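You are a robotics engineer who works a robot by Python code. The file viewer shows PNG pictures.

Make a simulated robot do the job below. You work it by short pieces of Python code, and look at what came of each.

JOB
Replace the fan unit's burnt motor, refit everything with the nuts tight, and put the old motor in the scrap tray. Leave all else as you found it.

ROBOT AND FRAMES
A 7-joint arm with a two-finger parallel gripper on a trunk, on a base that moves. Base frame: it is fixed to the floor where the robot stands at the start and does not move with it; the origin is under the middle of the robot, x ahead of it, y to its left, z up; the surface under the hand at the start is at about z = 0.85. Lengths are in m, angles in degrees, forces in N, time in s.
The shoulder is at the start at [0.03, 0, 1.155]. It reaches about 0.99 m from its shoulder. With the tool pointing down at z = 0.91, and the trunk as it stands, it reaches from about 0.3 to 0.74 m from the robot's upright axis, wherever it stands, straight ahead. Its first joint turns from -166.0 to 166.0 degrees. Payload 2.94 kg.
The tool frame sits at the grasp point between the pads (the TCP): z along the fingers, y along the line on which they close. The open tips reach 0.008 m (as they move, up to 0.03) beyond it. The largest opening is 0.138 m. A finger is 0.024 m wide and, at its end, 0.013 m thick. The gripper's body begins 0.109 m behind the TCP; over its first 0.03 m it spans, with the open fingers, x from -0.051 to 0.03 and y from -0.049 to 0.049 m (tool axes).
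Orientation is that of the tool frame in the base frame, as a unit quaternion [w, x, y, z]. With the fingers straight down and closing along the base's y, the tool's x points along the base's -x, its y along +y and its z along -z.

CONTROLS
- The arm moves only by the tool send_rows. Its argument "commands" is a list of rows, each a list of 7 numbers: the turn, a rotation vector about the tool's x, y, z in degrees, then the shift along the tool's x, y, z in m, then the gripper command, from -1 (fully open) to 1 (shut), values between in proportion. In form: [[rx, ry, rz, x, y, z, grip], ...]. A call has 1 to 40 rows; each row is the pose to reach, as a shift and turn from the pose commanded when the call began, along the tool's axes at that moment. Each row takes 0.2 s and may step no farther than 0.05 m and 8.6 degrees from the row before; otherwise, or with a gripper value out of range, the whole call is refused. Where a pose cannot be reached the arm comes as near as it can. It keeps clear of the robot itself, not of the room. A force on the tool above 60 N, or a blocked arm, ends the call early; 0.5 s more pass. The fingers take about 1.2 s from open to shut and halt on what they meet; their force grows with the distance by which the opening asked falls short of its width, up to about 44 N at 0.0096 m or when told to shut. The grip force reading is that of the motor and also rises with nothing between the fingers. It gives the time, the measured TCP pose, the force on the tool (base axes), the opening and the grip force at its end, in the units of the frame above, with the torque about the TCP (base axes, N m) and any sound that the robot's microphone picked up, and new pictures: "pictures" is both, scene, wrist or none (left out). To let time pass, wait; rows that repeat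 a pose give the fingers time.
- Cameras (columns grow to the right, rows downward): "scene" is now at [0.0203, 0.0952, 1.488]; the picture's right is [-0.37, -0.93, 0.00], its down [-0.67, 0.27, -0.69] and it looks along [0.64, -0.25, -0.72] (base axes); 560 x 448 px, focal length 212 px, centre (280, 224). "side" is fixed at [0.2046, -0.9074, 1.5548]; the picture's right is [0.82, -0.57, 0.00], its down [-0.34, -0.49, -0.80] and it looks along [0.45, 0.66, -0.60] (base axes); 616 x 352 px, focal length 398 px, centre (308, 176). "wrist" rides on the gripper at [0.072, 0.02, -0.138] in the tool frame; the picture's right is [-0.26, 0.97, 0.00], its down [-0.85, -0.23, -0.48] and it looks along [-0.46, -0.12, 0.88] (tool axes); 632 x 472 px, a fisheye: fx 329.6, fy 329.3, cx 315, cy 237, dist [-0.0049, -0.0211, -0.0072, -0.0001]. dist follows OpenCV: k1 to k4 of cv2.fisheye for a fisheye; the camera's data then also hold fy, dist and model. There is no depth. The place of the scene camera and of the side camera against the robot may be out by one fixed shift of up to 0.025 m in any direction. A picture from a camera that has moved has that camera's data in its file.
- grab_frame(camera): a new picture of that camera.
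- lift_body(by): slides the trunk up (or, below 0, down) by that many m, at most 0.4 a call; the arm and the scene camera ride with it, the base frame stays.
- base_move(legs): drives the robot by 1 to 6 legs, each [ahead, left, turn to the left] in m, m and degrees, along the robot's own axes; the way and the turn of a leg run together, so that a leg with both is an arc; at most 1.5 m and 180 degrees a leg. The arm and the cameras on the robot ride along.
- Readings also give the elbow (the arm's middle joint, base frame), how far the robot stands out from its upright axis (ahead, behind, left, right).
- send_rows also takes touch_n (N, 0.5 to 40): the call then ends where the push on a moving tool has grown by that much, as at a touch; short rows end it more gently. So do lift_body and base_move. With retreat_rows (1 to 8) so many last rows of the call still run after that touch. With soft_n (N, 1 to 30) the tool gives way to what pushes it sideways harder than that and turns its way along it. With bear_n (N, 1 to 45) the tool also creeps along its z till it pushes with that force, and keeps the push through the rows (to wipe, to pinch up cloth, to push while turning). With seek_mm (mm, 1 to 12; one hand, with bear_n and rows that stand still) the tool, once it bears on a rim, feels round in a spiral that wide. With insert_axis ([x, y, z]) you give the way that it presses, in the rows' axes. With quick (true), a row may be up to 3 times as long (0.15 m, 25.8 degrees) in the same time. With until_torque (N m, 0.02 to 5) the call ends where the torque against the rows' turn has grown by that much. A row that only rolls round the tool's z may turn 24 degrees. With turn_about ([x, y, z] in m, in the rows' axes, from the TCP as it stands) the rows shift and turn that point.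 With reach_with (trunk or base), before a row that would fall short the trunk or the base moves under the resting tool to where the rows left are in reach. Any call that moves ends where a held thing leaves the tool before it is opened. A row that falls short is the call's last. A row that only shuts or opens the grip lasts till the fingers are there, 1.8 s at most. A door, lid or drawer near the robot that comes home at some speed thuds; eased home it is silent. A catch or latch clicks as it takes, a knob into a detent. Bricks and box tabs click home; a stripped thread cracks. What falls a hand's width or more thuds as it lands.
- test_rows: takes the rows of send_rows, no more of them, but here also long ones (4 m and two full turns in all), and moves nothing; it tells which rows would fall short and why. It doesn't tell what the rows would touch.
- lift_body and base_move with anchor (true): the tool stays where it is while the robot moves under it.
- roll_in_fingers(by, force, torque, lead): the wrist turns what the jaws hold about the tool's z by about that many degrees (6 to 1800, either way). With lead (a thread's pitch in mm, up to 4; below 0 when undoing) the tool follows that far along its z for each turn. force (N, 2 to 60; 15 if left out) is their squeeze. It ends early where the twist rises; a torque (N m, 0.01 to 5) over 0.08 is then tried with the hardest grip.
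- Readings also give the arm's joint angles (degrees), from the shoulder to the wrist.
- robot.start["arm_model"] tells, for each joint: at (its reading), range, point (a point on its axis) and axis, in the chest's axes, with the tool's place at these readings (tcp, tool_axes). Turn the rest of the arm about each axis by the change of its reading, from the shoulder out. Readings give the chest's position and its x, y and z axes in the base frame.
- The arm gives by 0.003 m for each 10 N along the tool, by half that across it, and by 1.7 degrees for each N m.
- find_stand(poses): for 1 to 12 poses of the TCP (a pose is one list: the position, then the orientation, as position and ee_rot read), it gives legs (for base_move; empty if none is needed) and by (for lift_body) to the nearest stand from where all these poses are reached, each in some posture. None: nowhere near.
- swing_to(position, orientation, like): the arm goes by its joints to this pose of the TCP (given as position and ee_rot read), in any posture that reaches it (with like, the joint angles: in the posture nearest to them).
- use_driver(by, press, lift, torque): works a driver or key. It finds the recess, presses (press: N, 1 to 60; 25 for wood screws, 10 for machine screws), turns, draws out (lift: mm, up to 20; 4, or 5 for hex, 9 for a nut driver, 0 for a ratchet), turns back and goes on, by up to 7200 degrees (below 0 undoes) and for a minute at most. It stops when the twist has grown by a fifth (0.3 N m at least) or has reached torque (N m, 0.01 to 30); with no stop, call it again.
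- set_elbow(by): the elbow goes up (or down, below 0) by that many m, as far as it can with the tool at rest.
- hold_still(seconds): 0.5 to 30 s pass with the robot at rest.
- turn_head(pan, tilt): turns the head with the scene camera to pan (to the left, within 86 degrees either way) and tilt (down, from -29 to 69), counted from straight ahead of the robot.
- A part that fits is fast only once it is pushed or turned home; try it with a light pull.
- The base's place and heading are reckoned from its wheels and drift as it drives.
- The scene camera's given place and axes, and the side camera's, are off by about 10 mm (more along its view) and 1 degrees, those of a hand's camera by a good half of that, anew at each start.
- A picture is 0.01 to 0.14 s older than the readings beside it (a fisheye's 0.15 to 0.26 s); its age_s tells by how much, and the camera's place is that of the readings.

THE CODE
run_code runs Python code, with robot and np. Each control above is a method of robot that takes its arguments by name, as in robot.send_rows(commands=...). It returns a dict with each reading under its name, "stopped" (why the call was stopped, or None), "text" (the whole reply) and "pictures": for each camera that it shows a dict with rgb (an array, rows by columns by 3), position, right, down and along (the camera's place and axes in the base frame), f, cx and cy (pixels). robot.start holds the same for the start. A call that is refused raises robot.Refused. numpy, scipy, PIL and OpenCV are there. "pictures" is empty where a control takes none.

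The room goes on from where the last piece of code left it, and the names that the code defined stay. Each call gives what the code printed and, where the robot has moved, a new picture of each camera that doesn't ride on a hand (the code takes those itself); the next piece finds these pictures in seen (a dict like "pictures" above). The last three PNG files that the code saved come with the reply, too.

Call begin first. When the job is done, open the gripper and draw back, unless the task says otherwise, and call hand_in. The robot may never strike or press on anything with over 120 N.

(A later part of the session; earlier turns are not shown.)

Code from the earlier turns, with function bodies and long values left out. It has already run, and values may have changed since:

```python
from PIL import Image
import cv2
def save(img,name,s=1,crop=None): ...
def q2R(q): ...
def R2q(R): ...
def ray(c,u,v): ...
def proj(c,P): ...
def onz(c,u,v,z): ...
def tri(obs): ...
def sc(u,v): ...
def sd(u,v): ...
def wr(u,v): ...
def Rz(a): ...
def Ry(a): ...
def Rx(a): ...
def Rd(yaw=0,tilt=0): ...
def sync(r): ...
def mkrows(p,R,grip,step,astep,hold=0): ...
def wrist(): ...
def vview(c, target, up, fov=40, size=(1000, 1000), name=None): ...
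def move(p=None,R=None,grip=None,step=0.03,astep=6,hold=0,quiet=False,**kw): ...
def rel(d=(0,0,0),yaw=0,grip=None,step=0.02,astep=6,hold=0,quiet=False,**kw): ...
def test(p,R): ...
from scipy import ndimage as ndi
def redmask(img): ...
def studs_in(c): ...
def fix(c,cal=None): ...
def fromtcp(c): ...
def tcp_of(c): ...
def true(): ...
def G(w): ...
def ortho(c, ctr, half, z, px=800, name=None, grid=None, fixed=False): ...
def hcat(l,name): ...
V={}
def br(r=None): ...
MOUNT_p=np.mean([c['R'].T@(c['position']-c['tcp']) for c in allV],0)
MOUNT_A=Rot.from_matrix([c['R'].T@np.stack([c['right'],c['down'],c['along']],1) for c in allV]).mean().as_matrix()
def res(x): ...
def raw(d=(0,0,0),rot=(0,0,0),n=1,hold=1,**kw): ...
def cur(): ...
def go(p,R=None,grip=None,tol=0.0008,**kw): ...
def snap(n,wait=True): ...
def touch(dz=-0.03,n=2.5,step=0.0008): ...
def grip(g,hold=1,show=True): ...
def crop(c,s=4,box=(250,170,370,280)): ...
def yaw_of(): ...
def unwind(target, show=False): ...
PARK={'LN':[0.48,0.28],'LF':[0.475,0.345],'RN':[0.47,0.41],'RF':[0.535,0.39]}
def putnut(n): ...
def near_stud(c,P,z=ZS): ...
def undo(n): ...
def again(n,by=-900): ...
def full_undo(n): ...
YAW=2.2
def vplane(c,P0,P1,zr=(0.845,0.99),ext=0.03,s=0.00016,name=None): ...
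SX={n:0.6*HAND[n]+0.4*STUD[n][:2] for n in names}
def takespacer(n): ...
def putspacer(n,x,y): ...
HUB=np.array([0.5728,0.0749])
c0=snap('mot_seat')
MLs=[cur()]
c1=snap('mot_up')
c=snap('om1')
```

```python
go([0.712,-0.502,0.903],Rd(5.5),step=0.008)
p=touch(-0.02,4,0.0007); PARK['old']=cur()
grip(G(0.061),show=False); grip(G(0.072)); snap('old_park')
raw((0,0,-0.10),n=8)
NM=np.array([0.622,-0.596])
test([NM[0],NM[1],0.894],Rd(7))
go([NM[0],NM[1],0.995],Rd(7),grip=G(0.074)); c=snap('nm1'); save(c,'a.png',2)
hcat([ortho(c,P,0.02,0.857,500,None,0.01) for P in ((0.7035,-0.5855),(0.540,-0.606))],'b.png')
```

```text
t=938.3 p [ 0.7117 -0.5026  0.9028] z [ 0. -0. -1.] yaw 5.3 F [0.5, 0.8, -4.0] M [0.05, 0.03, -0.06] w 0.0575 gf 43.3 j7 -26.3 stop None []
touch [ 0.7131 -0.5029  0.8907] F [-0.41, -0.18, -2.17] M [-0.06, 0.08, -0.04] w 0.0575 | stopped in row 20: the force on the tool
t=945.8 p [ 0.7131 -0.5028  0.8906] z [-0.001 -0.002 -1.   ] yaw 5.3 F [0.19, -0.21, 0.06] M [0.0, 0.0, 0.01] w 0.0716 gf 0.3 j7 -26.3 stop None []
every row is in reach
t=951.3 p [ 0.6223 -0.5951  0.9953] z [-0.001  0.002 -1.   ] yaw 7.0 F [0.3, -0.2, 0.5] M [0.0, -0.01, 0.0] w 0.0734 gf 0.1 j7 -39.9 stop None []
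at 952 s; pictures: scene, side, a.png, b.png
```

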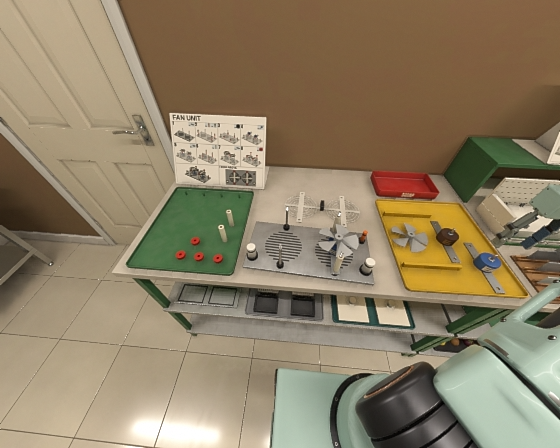

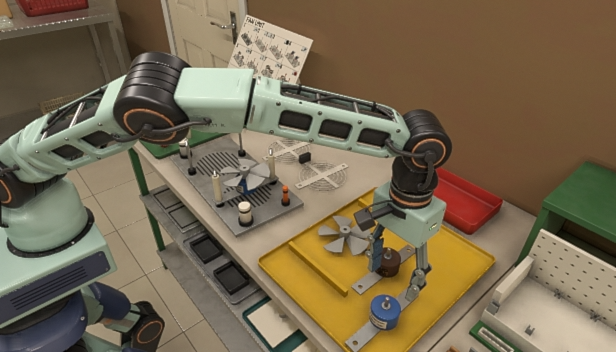

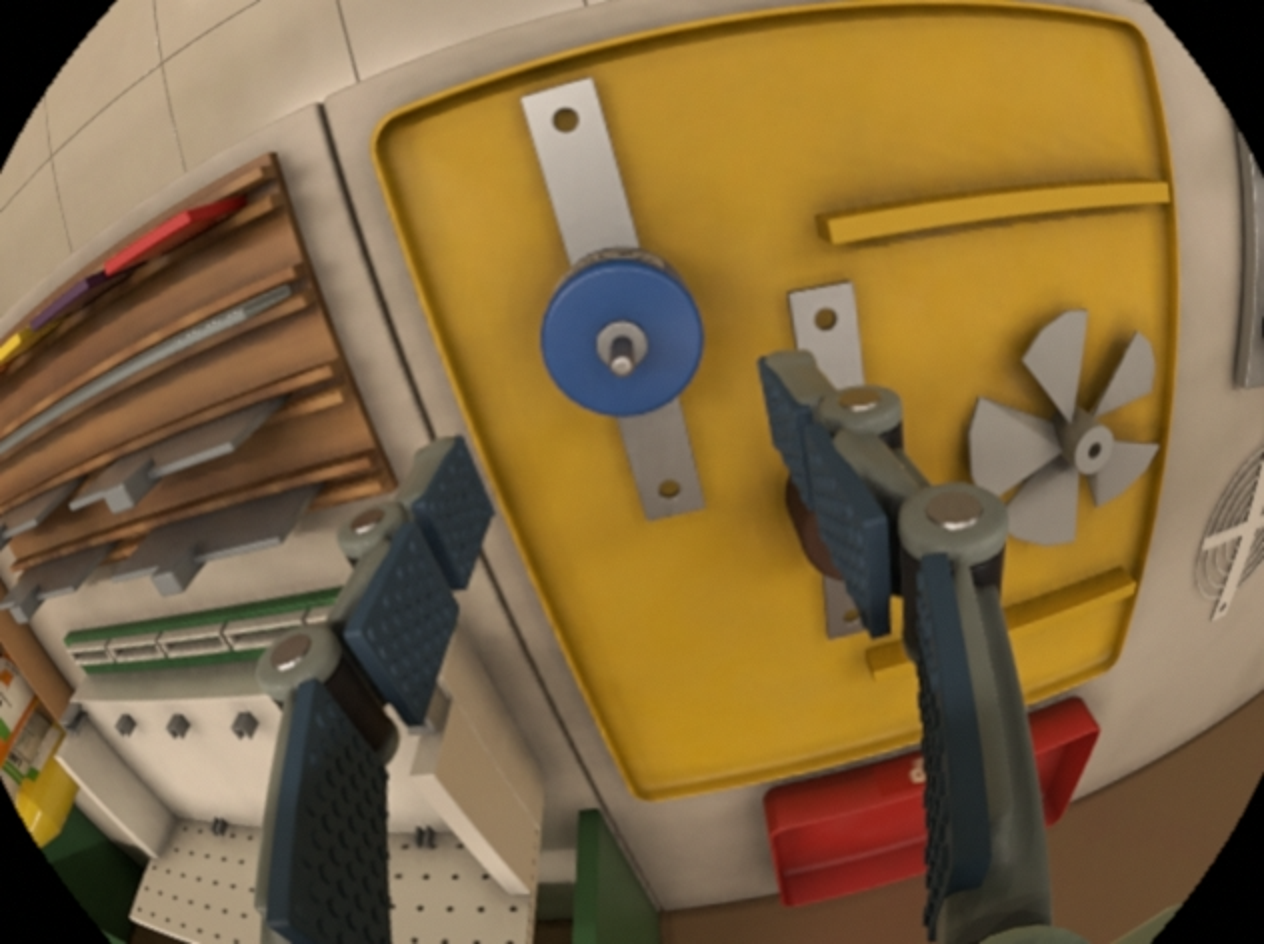

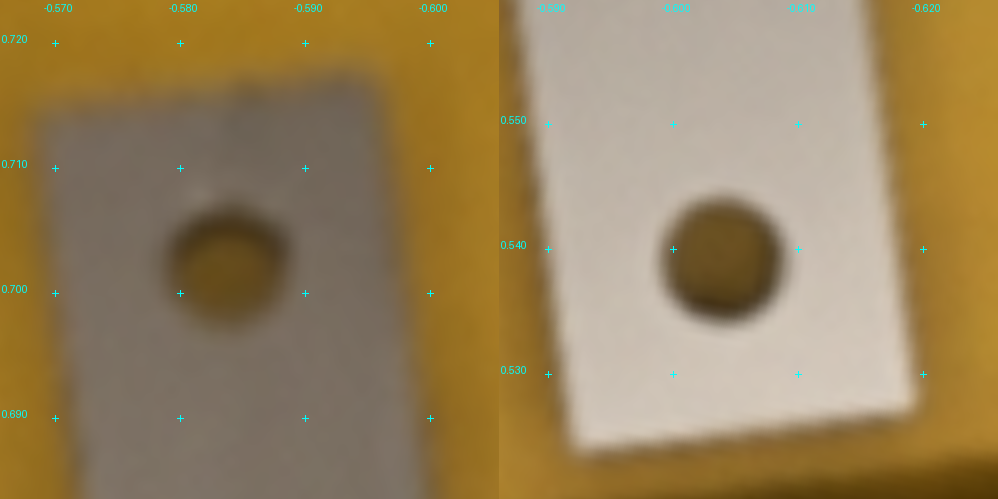

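```python
go([0.6210,-0.5943,0.93],Rd(7),grip=G(0.074),step=0.01)
go([0.6210,-0.5943,0.8905],Rd(7),step=0.006)
grip(G(0.059),show=False); grip(1)
r=raw((0,0,-0.04),n=6,hold=3); br(r)
c=snap('nm2'); save(c,'a.png',2)
def toolcam(c):
    d=dict(c); d['position']=MOUNT_p.copy(); d['right'],d['down'],d['along']=MOUNT_A.T; return fix(d)
def hole_center(c,uv0,rad=14,s=6):
    # centre of a yellow-backed hole in a grey strap
    u0,v0=int(uv0[0]),int(uv0[1]); sub=cv2.resize(c['rgb'][v0-rad:v0+rad,u0-rad:u0+rad],None,fx=s,fy=s,interpolation=cv2.INTER_CUBIC).astype(float)
    sat=1-sub[...,2]/(sub[...,0]+1); m=sat>0.42
    lab,n=ndi.label(m); i=lab[rad*s,rad*s]; yy,xx=np.nonzero(lab==i)
    return u0-rad+(xx.mean()+.5)/s-.5, v0-rad+(yy.mean()+.5)/s-.5, np.sqrt(len(xx)/np.pi)/s
for k in ('om1','nm2'):
    cc=toolcam(V[k]); out=[]
    for uv,rad in (((261,56),18),((343,327),11)):
        h=hole_center(V[k],uv,rad); out.append(onz(cc,h[0],h[1],0.0345)); print(k,np.round(h,2),out[-1])
    print(np.linalg.norm(out[0]-out[1]))
hcat([np.concatenate([crop(V[k],8,(235,30,290,80)),crop(V[k],8,(316,302,371,352))],0) for k in ('om1','nm2')],'b.png')
```

```text
t=954.9 p [ 0.6217 -0.5941  0.93  ] z [ 0.    -0.007 -1.   ] yaw 6.9 F [-0.5, -0.1, 0.4] M [-0.01, -0.02, 0.01] w 0.0734 gf 0.1 j7 -37.9 stop None []
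t=957.7 p [ 0.6217 -0.5935  0.8884] z [-0.    -0.005 -1.   ] yaw 6.9 F [1.0, -0.4, 0.9] M [-0.03, 0.0, -0.05] w 0.0734 gf 0.4 j7 -37.5 stop None []
t=960.2 p [ 0.6217 -0.5935  0.8885] z [-0.    -0.005 -1.   ] yaw 6.9 F [0.16, -0.18, 0.41] M [0.04, 0.0, 0.0] w 0.0576 gf 42.9 j7 -37.5 stop None []
t=962.1 p [ 0.6233 -0.5936  0.9299] z [-0.001 -0.004 -1.   ] yaw 6.9 F [-0.52, -0.17, -4.45] M [0.01, 0.02, 0.0] w 0.0576 gf 43.2 j7 -38.2 stop None []
om1 [260.87  55.92  10.11] [ 0.0816 -0.0003  0.0345]
om1 [343.43 326.28   6.83] [-0.0826  0.0009  0.0345]
0.16418908905234741
nm2 [260.52  53.42  10.23] [ 0.0828 -0.0002  0.0345]
nm2 [342.65 327.08   6.66] [-0.0832  0.0002  0.0345]
0.16596888075881053
at 963 s; pictures: scene, side, a.png, b.png
```

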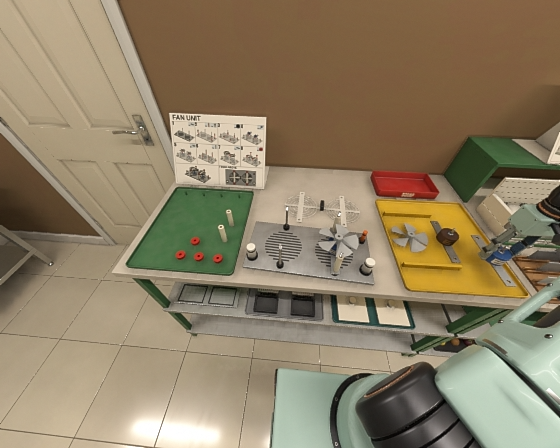

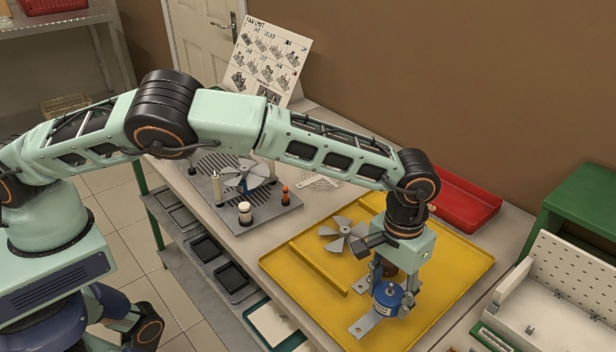

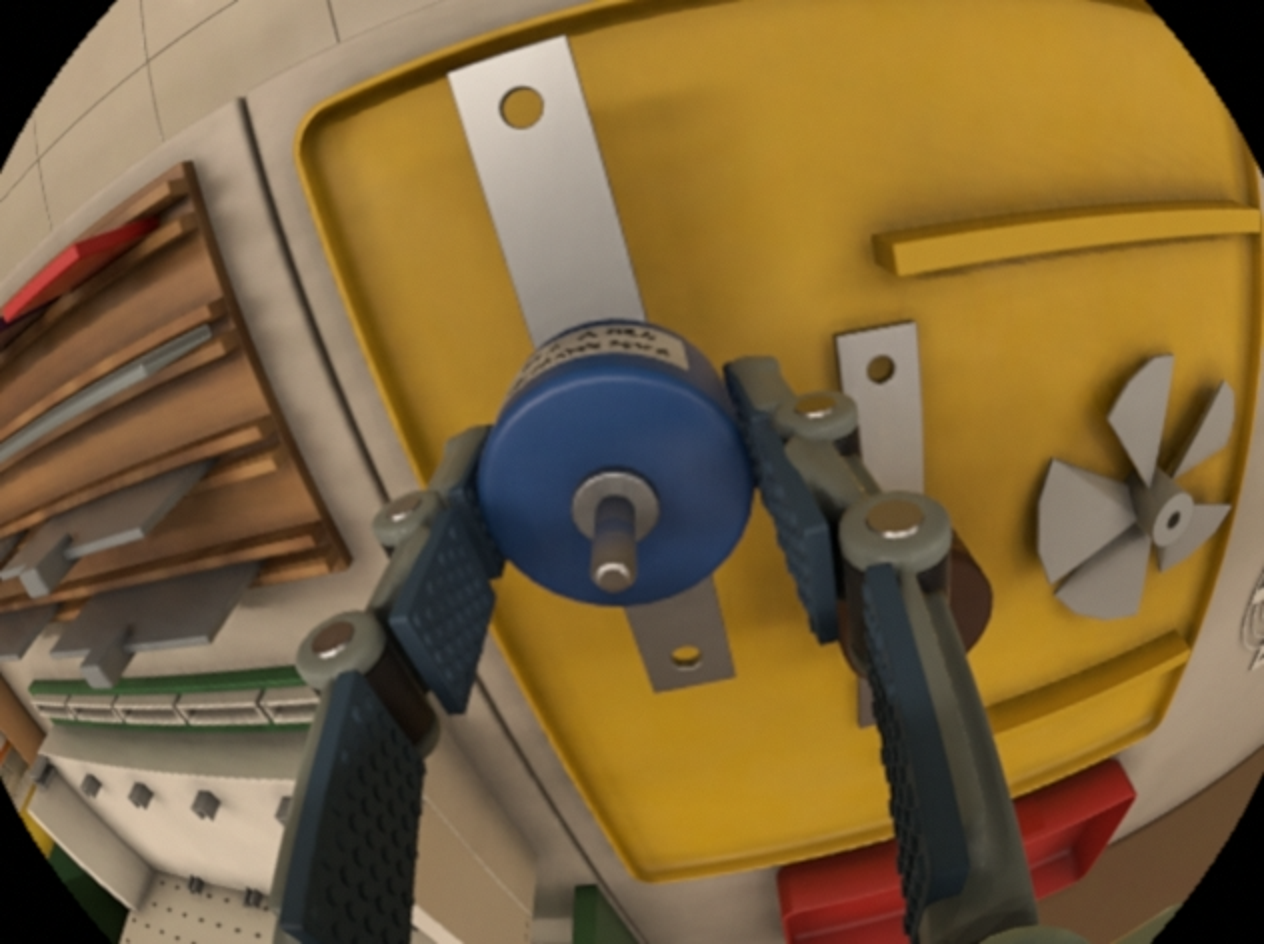

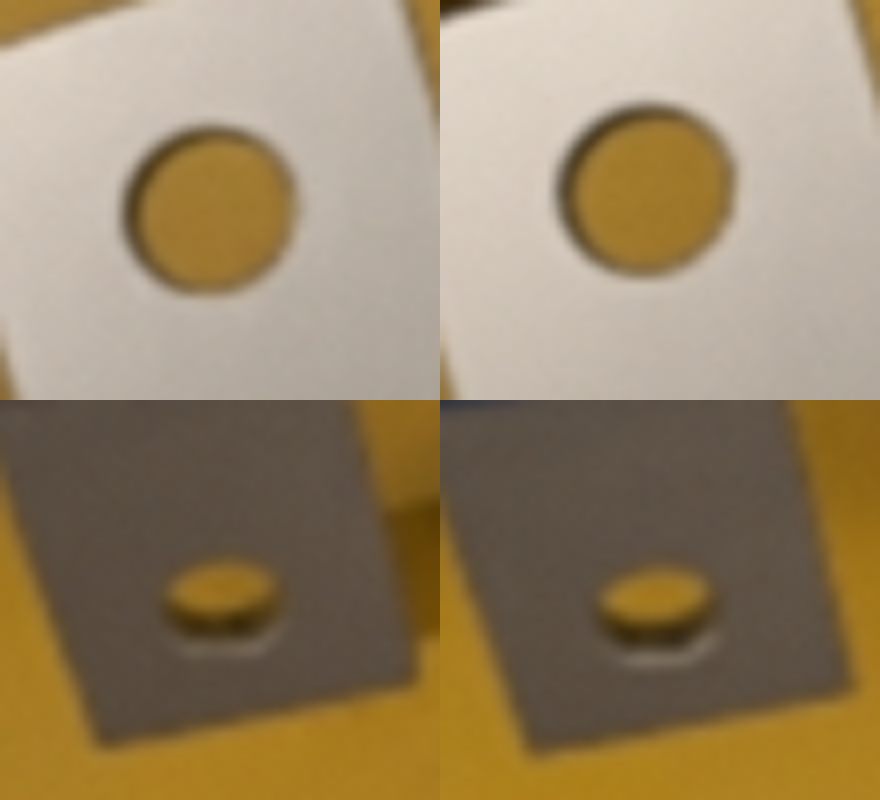

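```python
raw((0,0,-0.15),n=8)
move([0.60,-0.25,1.08],Rd(4),quiet=True,step=0.02)
move([0.5732,0.0747,1.07],Rd(2),quiet=True,step=0.02)
go([0.5732,0.0747,1.03],Rd(2),step=0.008)
go([0.5732,0.0747,1.0175],Rd(2),step=0.004)
c=snap('nm3'); save(c,'a.png',2)
def showholes(c,name='b.png'):
    hcat([ortho(c,SX[n],0.015,0.9775,500,None,0.005) for n in ('LN','LF')],name)
showholes(c)
```

```text
t=975.4 p [0.5742 0.0746 1.0291] z [ 0.006  0.002 -1.   ] yaw 2.1 F [-0.7, -0.7, -4.6] M [0.03, 0.0, 0.02] w 0.0576 gf 42.9 j7 42.8 stop None []
t=976.7 p [0.5728 0.0745 1.0173] z [-0.005 -0.001 -1.   ] yaw 2.0 F [-0.4, -0.1, -5.4] M [0.01, 0.01, -0.01] w 0.0576 gf 42.9 j7 43.3 stop None []
at 977 s; pictures: scene, side, a.png, b.png
```

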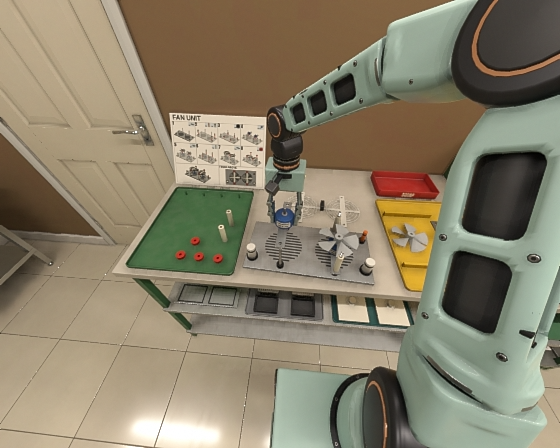

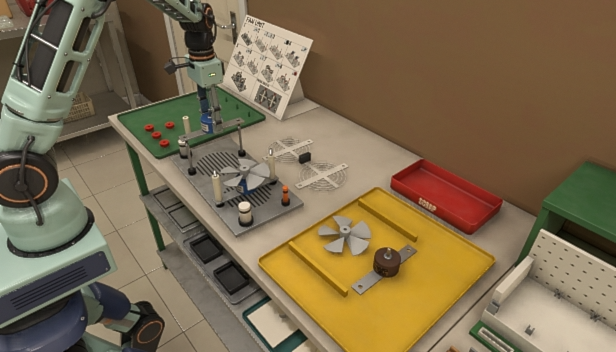

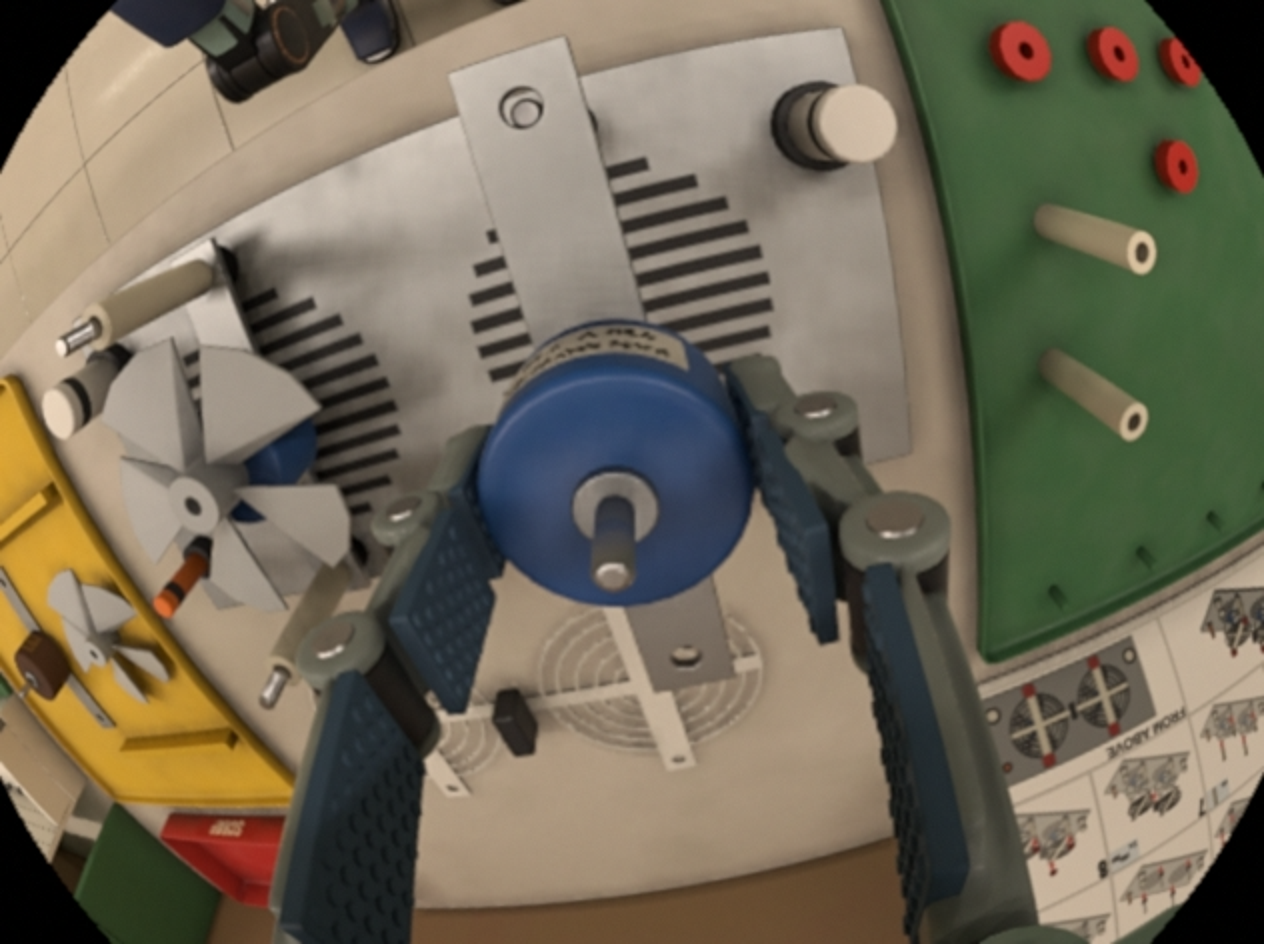

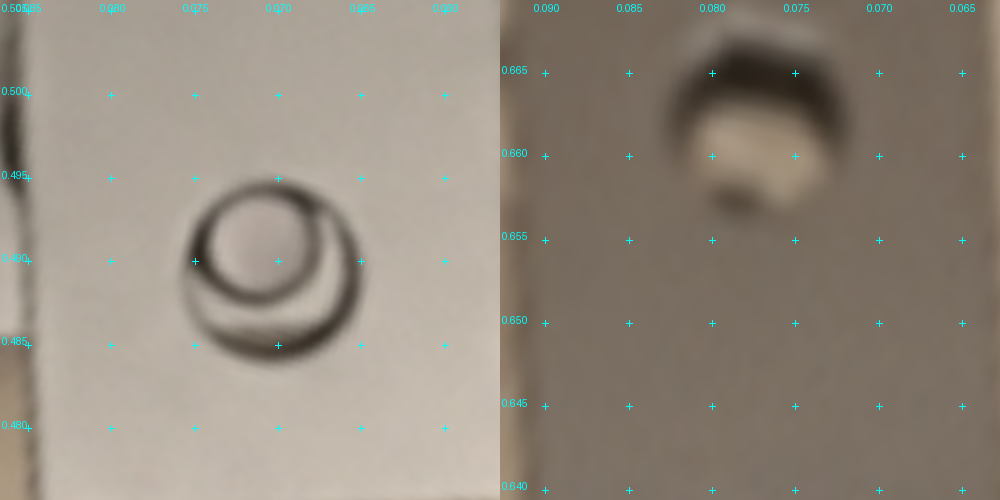

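```python
def rb(d,yaw=0,n=1,hold=2,**kw):
    # relative move in base axes
    R=cur()[1]; return raw(R.T@np.array(d,float),(0,0,-yaw),n=n,hold=hold,**kw)
rb((0.001,0,0))
r=rb((0,0,-0.014),n=14,hold=3,touch_n=3); br(r)
c=snap('nm4'); showholes(c)
```

```text
t=981.4 p [0.5741 0.0748 1.0036] z [-0.004 -0.    -1.   ] yaw 2.1 F [0.3, 0.22, -4.5] M [-0.01, 0.02, 0.0] w 0.0576 gf 43.6 j7 43.8 stop None []
at 982 s; pictures: scene, side, b.png
```

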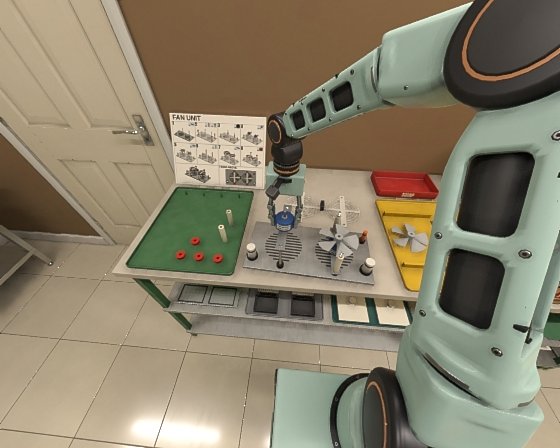

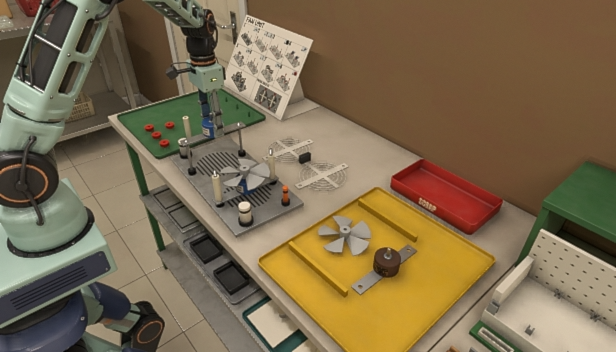

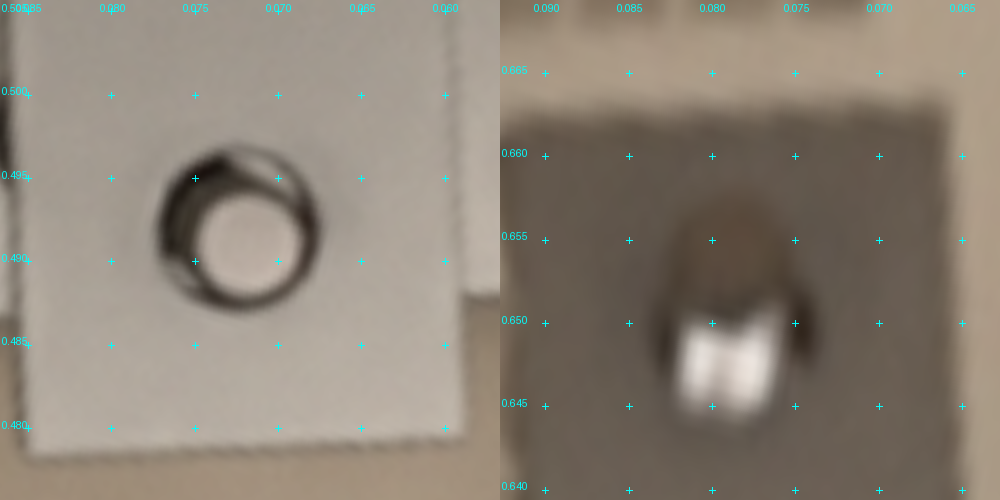

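```python
for i in range(6):
    z=cur()[0][2]; dz=max(-0.02,0.908-z)
    r=rb((0,0,dz),n=max(4,int(abs(dz)/ (0.002 if z>0.94 else 0.001))),hold=3,touch_n=5); br(r)
    if r['stopped']: break
c=snap('nm5'); br(); save(c,'a.png',2)
```

```text
t=984.7 p [0.5748 0.0743 0.9841] z [-0.004 -0.001 -1.   ] yaw 2.1 F [-1.53, 0.65, -4.49] M [0.01, 0.01, 0.03] w 0.0576 gf 42.7 j7 44.7 stop None []
t=987.5 p [0.5751 0.0744 0.9634] z [-0.005  0.    -1.   ] yaw 2.1 F [-0.81, 0.12, -4.31] M [0.0, 0.01, -0.01] w 0.0576 gf 43.0 j7 45.7 stop None []
t=990.3 p [0.5736 0.0733 0.9427] z [-0.003 -0.001 -1.   ] yaw 2.1 F [-0.02, 0.19, -4.37] M [0.04, 0.0, 0.07] w 0.0576 gf 43.1 j7 47.4 stop None []
t=993.1 p [0.5749 0.0749 0.9257] z [-0.005 -0.001 -1.   ] yaw 2.1 F [0.17, 0.06, -3.88] M [0.01, 0.03, 0.01] w 0.0576 gf 43.2 j7 48.5 stop None []
t=996.1 p [0.5748 0.0744 0.9142] z [-0.005 -0.001 -1.   ] yaw 2.2 F [-1.3, 0.1, -2.5] M [-0.03, 0.05, 0.0] w 0.0576 gf 43.0 j7 48.8 stop stopped in row 12: the force on the tool changed by as much as was asked; the commanded pose now lies on the row's line, as far along as the tool got []
t=996.6 p [0.5748 0.0744 0.9142] z [-0.005 -0.002 -1.   ] yaw 2.2 F [-1.89, -0.33, -2.53] M [0.01, 0.03, -0.03] w 0.0576 gf 42.6 j7 48.8 stop None []
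at 997 s; pictures: scene, side, a.png
```

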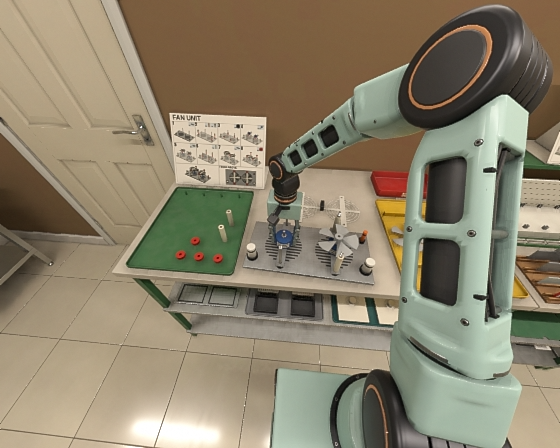

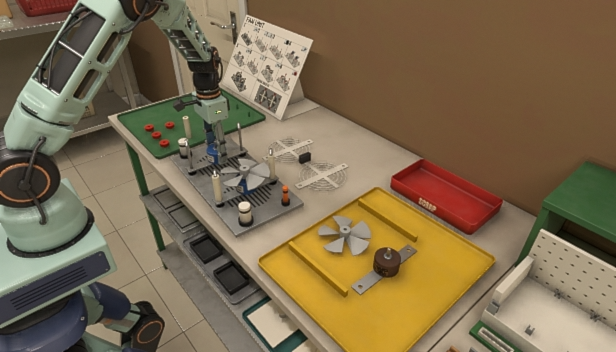

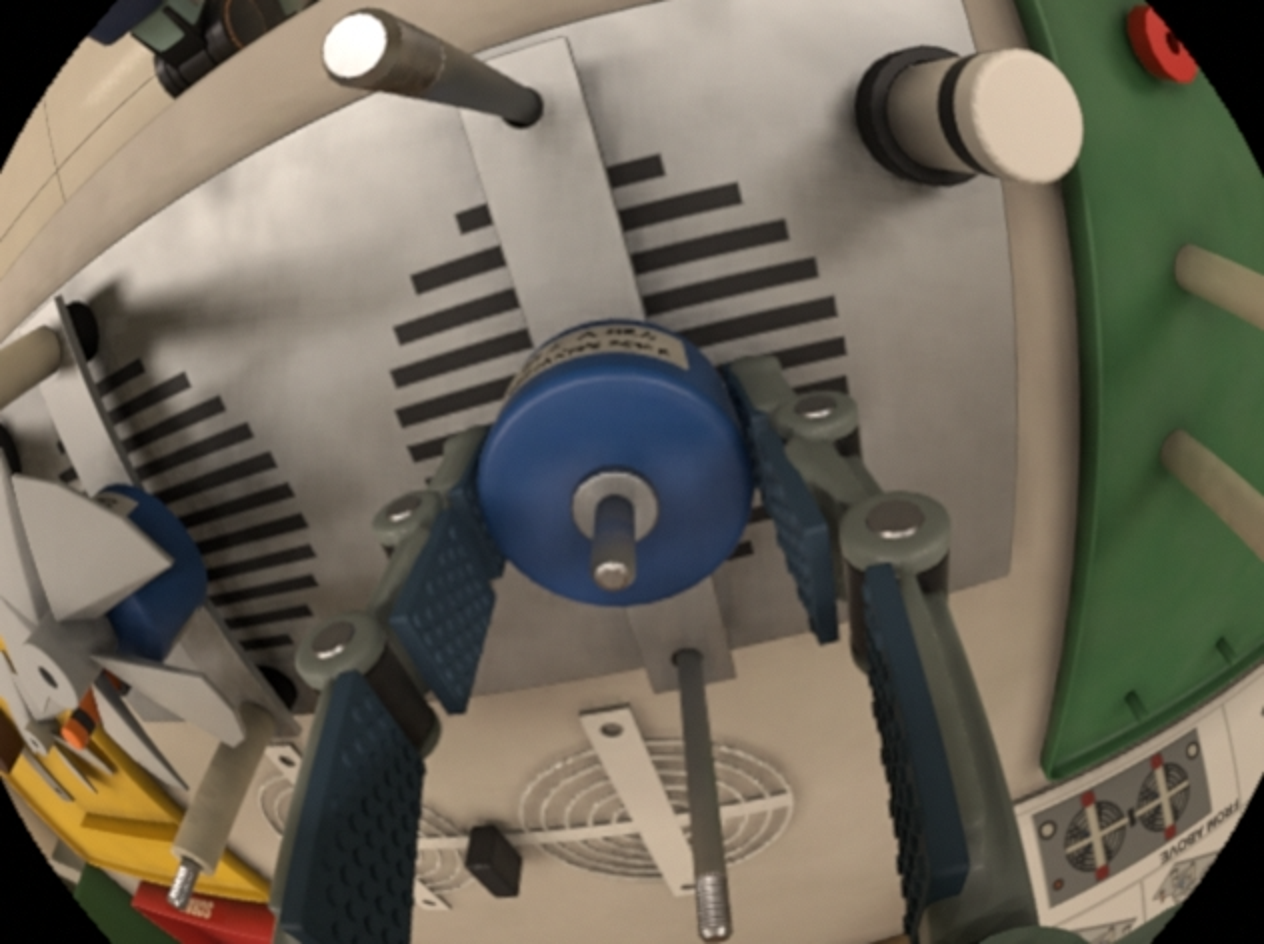

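```python
rb((-0.0008,0,0))
grip(G(0.061),show=False); grip(G(0.074))
raw((0,0,-0.11),n=10)
go([HUB[0],HUB[1],1.025],Rd(YAW)); c1=snap('sh1')
go([HUB[0],HUB[1],1.025],Rd(YAW+90)); c2=snap('sh2')
go([HUB[0],HUB[1],1.025],Rd(YAW+170)); c3=snap('sh3')
move([HUB[0],HUB[1],1.06],Rd(YAW+80),quiet=True); move([HUB[0],HUB[1],1.07],Rd(YAW),grip=G(0.042),quiet=True)
Image.fromarray(np.concatenate([np.concatenate([ortho(cc,HUB,0.015,z,360,None,0.005) for cc in (V['m1'],c1,c2,c3)],1) for z in (0.917,0.944)],0)).save('a.png')
```

```text
t=999.6 p [0.5748 0.0744 0.9142] z [-0.005 -0.002 -1.   ] yaw 2.2 F [-0.01, -0.15, -0.12] M [0.02, 0.0, -0.02] w 0.074 gf 0.8 j7 48.8 stop None []
t=1002.7 p [0.5726 0.075  1.025 ] z [ 0.004 -0.001 -1.   ] yaw 2.1 F [-0.2, 0.3, -0.1] M [0.06, 0.03, 0.02] w 0.0736 gf 0.1 j7 42.5 stop None []
t=1007.2 p [0.5728 0.0755 1.0254] z [-0.001  0.001 -1.   ] yaw 92.1 F [-0.4, 1.2, 0.7] M [0.03, -0.01, 0.02] w 0.0741 gf 0.5 j7 -36.2 stop None []
t=1011.9 p [0.573  0.0758 1.0258] z [-0.003 -0.003 -1.   ] yaw 172.1 F [0.7, 0.0, 0.5] M [0.01, -0.03, -0.01] w 0.0738 gf 0.1 j7 -106.2 stop None []
at 1019 s; pictures: scene, side, a.png
```

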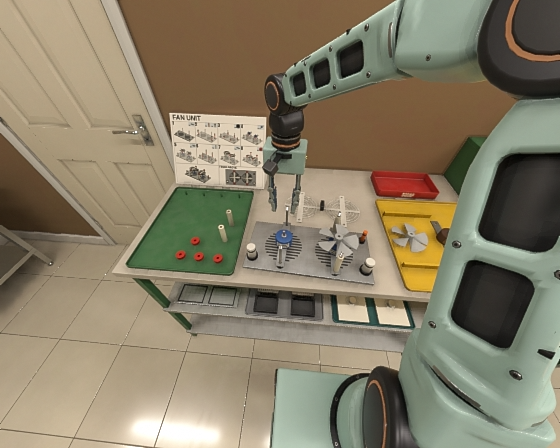

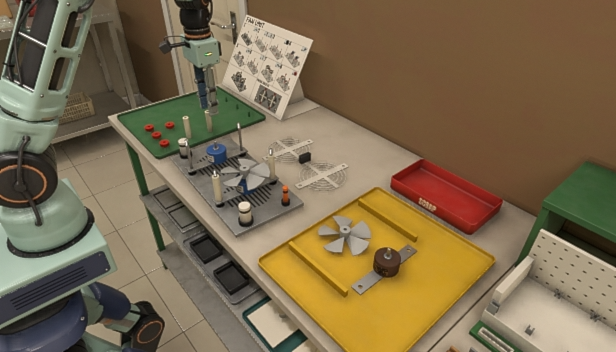

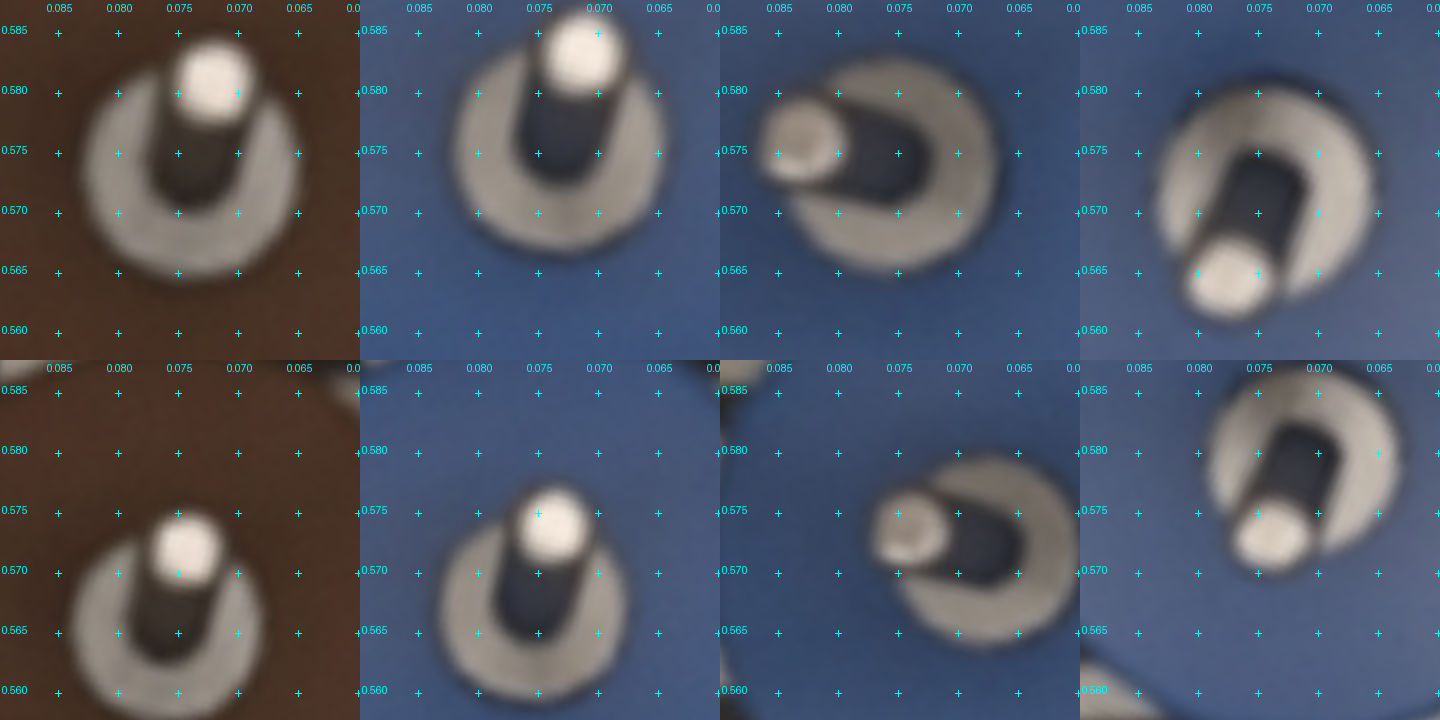

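```python
SH=np.array([0.5736,0.0738])
pI=PARK['imp'][0]
move([0.63,-0.15,1.07],Rd(YAW),quiet=True)
move([pI[0],pI[1],1.03],Rd(YAW),quiet=True)
go([0.6985,-0.3745,0.935],Rd(YAW),step=0.015)
c=snap('ip0'); hcat([ortho(c,pI,0.02,0.8815,500,None,0.005),ortho(V['imp_park'],pI,0.02,0.8815,500,None,0.005)],'a.png')
def dark_center(c,uv0,rad=14,s=6,frac=0.5):
    u0,v0=int(round(uv0[0])),int(round(uv0[1])); sub=cv2.resize(c['rgb'][v0-rad:v0+rad,u0-rad:u0+rad],None,fx=s,fy=s,interpolation=cv2.INTER_CUBIC).astype(float)[...,2]
    yy,xx=np.mgrid[:2*rad*s,:2*rad*s]; rr=np.hypot(yy-rad*s,xx-rad*s)/s
    lo=np.median(sub[rr<3]); hi=np.median(sub[(rr>rad-2)&(rr<rad)])
    m=sub<lo+(hi-lo)*frac; lab,n=ndi.label(m); i=lab[rad*s,rad*s]; yy,xx=np.nonzero(lab==i)
    return u0-rad+(xx.mean()+.5)/s-.5, v0-rad+(yy.mean()+.5)/s-.5, np.sqrt(len(xx)/np.pi)/s
h=dark_center(c,proj(fix(c),[pI[0],pI[1],0.8815]),12); Q=onz(fix(c),h[0],h[1],0.8815); print(h,Q)
for k in ('imp_up','y1','imp_park'):
    h=dark_center(V[k],(310,229),14); print(k,h,onz(toolcam(V[k]),h[0],h[1],0.019))
```

```text
t=1026.0 p [ 0.6985 -0.3753  0.9351] z [-0.002 -0.001 -1.   ] yaw 2.2 F [-0.6, 1.1, -0.7] M [-0.01, 0.0, -0.02] w 0.0415 gf 0.4 j7 -7.9 stop None []
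(np.float64(310.91738197424894), np.float64(200.27194563662374), np.float64(7.176650191614045)) [ 0.6992 -0.3744  0.8815]
imp_up (np.float64(309.941749610265), np.float64(229.23596954071232), np.float64(8.586789176284809)) [-0.0014  0.0005  0.019 ]
y1 (np.float64(309.86583766993425), np.float64(229.13811569647828), np.float64(8.547570463029997)) [-0.0014  0.0005  0.019 ]
imp_park (np.float64(309.1421240655846), np.float64(228.9865464832941), np.float64(8.447680634005366)) [-0.0012  0.0002  0.019 ]
at 1026 s; pictures: scene, side, a.png
```

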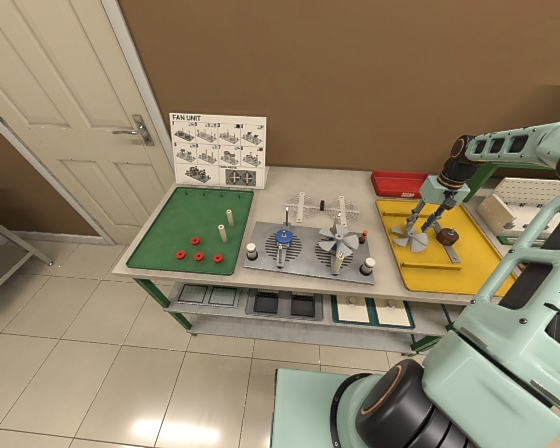

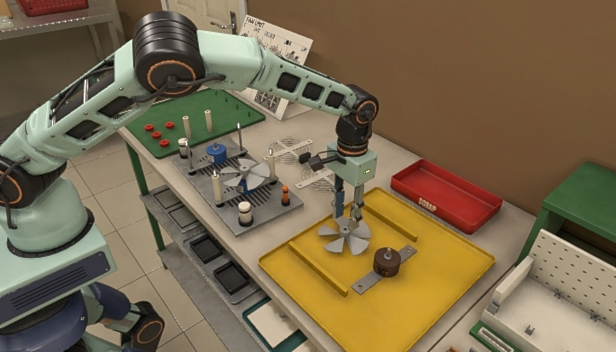

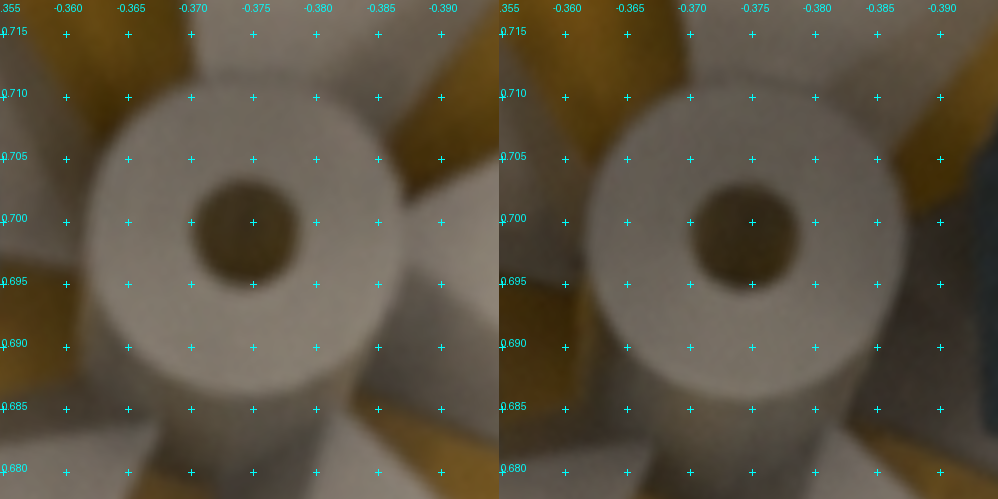

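```python
go([0.6990,-0.3744,0.9008],Rd(YAW),step=0.006)
grip(G(0.029),show=False); grip(1)
r=raw((0,0,-0.04),n=6,hold=2); c=snap('ip1')
h=dark_center(c,(310,229),14); off=onz(toolcam(c),h[0],h[1],0.0192); print(h,off)
raw((0,0,-0.13),n=7)
move([0.62,-0.15,1.075],Rd(YAW),quiet=True,step=0.02)
tgt=np.r_[SH,0]-Rd(YAW)@np.r_[off[:2],0]; print(tgt)
move([tgt[0],tgt[1],1.06],Rd(YAW),quiet=True,step=0.02)
go([tgt[0],tgt[1],1.015],Rd(YAW),step=0.008)
go([tgt[0],tgt[1],0.9995],Rd(YAW),step=0.004)
c=snap('ip2'); save(c,'a.png',2)
hcat([ortho(cc,SX['LN'],0.01,0.9775,400,None,0.005) for cc in (V['sh1'],c)]+[ortho(cc,SH,0.02,0.917,400,None,0.005) for cc in (V['sh1'],c)],'b.png')
```

```text
t=1029.2 p [ 0.6985 -0.3731  0.9003] z [ 0.003 -0.001 -1.   ] yaw 2.1 F [-0.4, 0.0, -0.3] M [-0.01, -0.03, 0.0] w 0.0415 gf 0.5 j7 -7.1 stop None []
t=1031.6 p [ 0.6986 -0.3731  0.9001] z [ 0.004 -0.001 -1.   ] yaw 2.2 F [0.34, -0.09, 0.01] M [0.01, -0.03, 0.02] w 0.0262 gf 44.2 j7 -7.1 stop None []
(np.float64(309.0336755233494), np.float64(228.50303945249598), np.float64(8.556358677747903)) [-0.0011  0.0001  0.0192]
[0.5726 0.0736 0.    ]
t=1044.0 p [0.5731 0.0733 1.0156] z [ 0.003  0.004 -1.   ] yaw 2.7 F [-0.4, -0.3, 0.6] M [0.01, 0.0, -0.02] w 0.0262 gf 43.8 j7 42.7 stop None []
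t=1046.5 p [0.5727 0.0736 0.9994] z [ 0.001  0.003 -1.   ] yaw 2.1 F [-0.1, 0.6, -1.2] M [0.02, 0.02, -0.03] w 0.0262 gf 44.1 j7 45.0 stop None []
at 1047 s; pictures: scene, side, a.png, b.png
```

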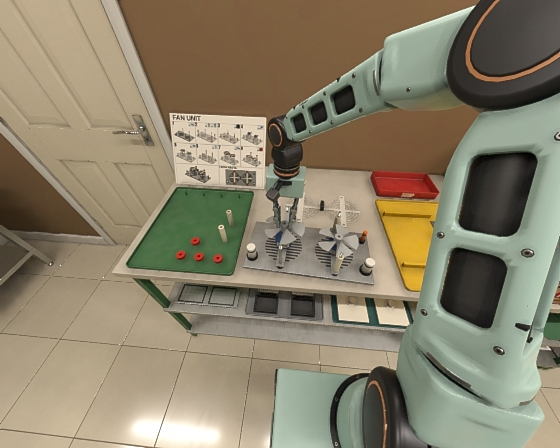

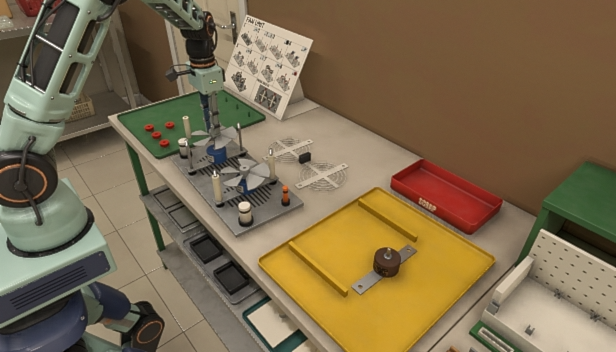

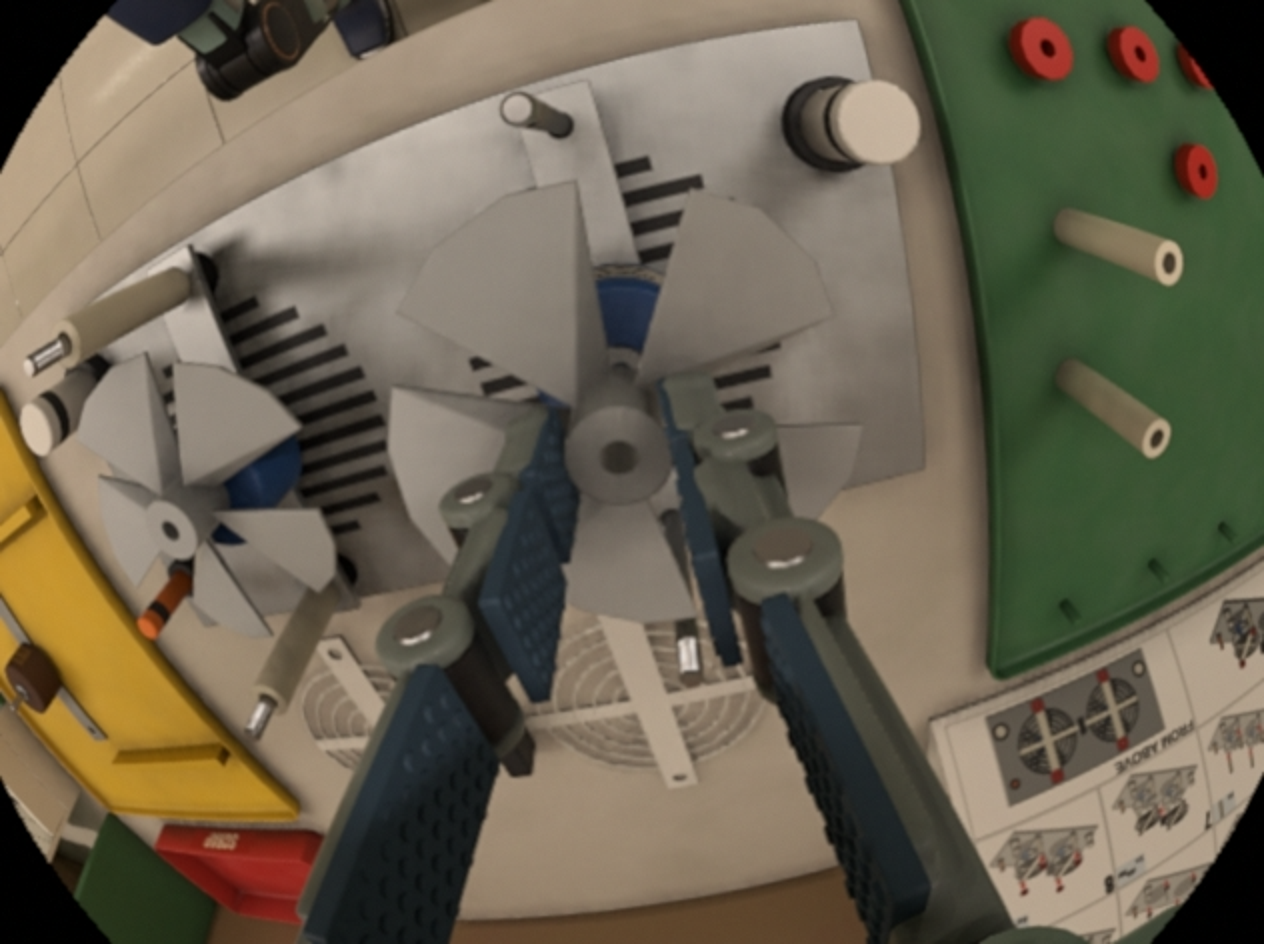

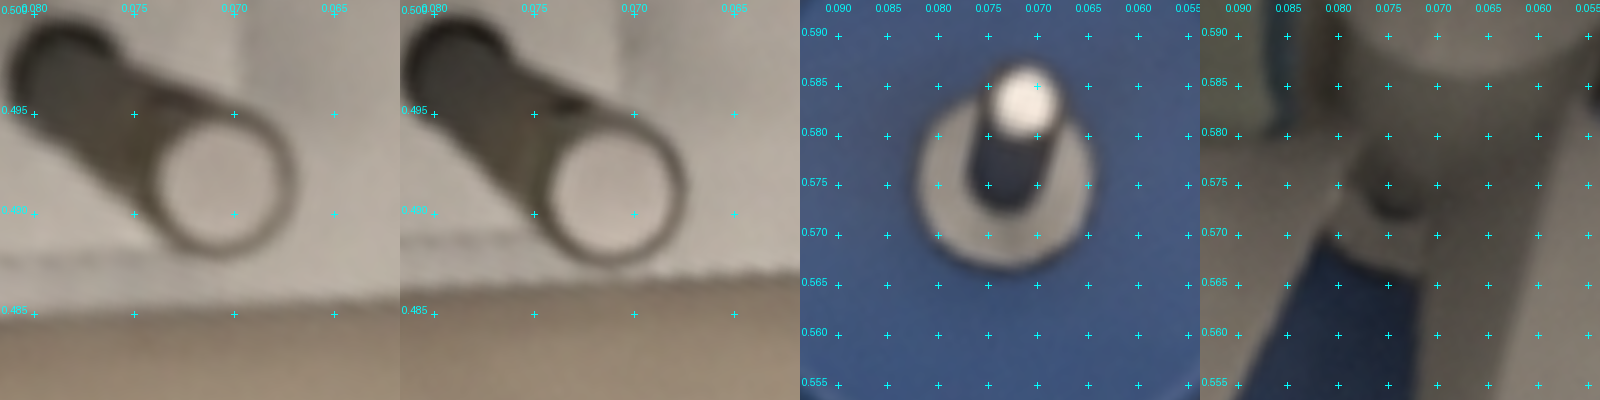

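```python
rb((-0.0003,0.0002,0))
r=rb((0,0,-0.015),n=20,hold=3,touch_n=3); br(r)
if not r['stopped']:
    r=rb((0,0,-0.02),n=25,hold=3,touch_n=4); br(r)
c=snap('ip3'); br(); hcat([crop(V['imp_seat'],5,(260,170,360,270)),crop(c,5,(260,170,360,270))],'a.png')
```

```text
t=1052.4 p [0.5722 0.0741 0.9848] z [ 0.     0.002 -1.   ] yaw 2.1 F [0.94, 0.0, -0.11] M [-0.04, -0.02, -0.01] w 0.0262 gf 43.8 j7 45.8 stop None []
t=1057.7 p [0.5727 0.0735 0.9688] z [ 0.001  0.003 -1.   ] yaw 2.1 F [-0.5, -0.1, -0.3] M [0.05, 0.02, -0.01] w 0.0262 gf 44.0 j7 46.5 stop stopped in row 24: the force on the tool changed by as much as was asked; the commanded pose now lies on the row's line, as far along as the tool got []
t=1058.2 p [0.5727 0.0734 0.9688] z [ 0.001  0.003 -1.   ] yaw 2.1 F [0.3, 0.5, 0.12] M [0.02, -0.06, 0.0] w 0.0262 gf 43.8 j7 46.5 stop None []
at 1058 s; pictures: scene, side, a.png
```

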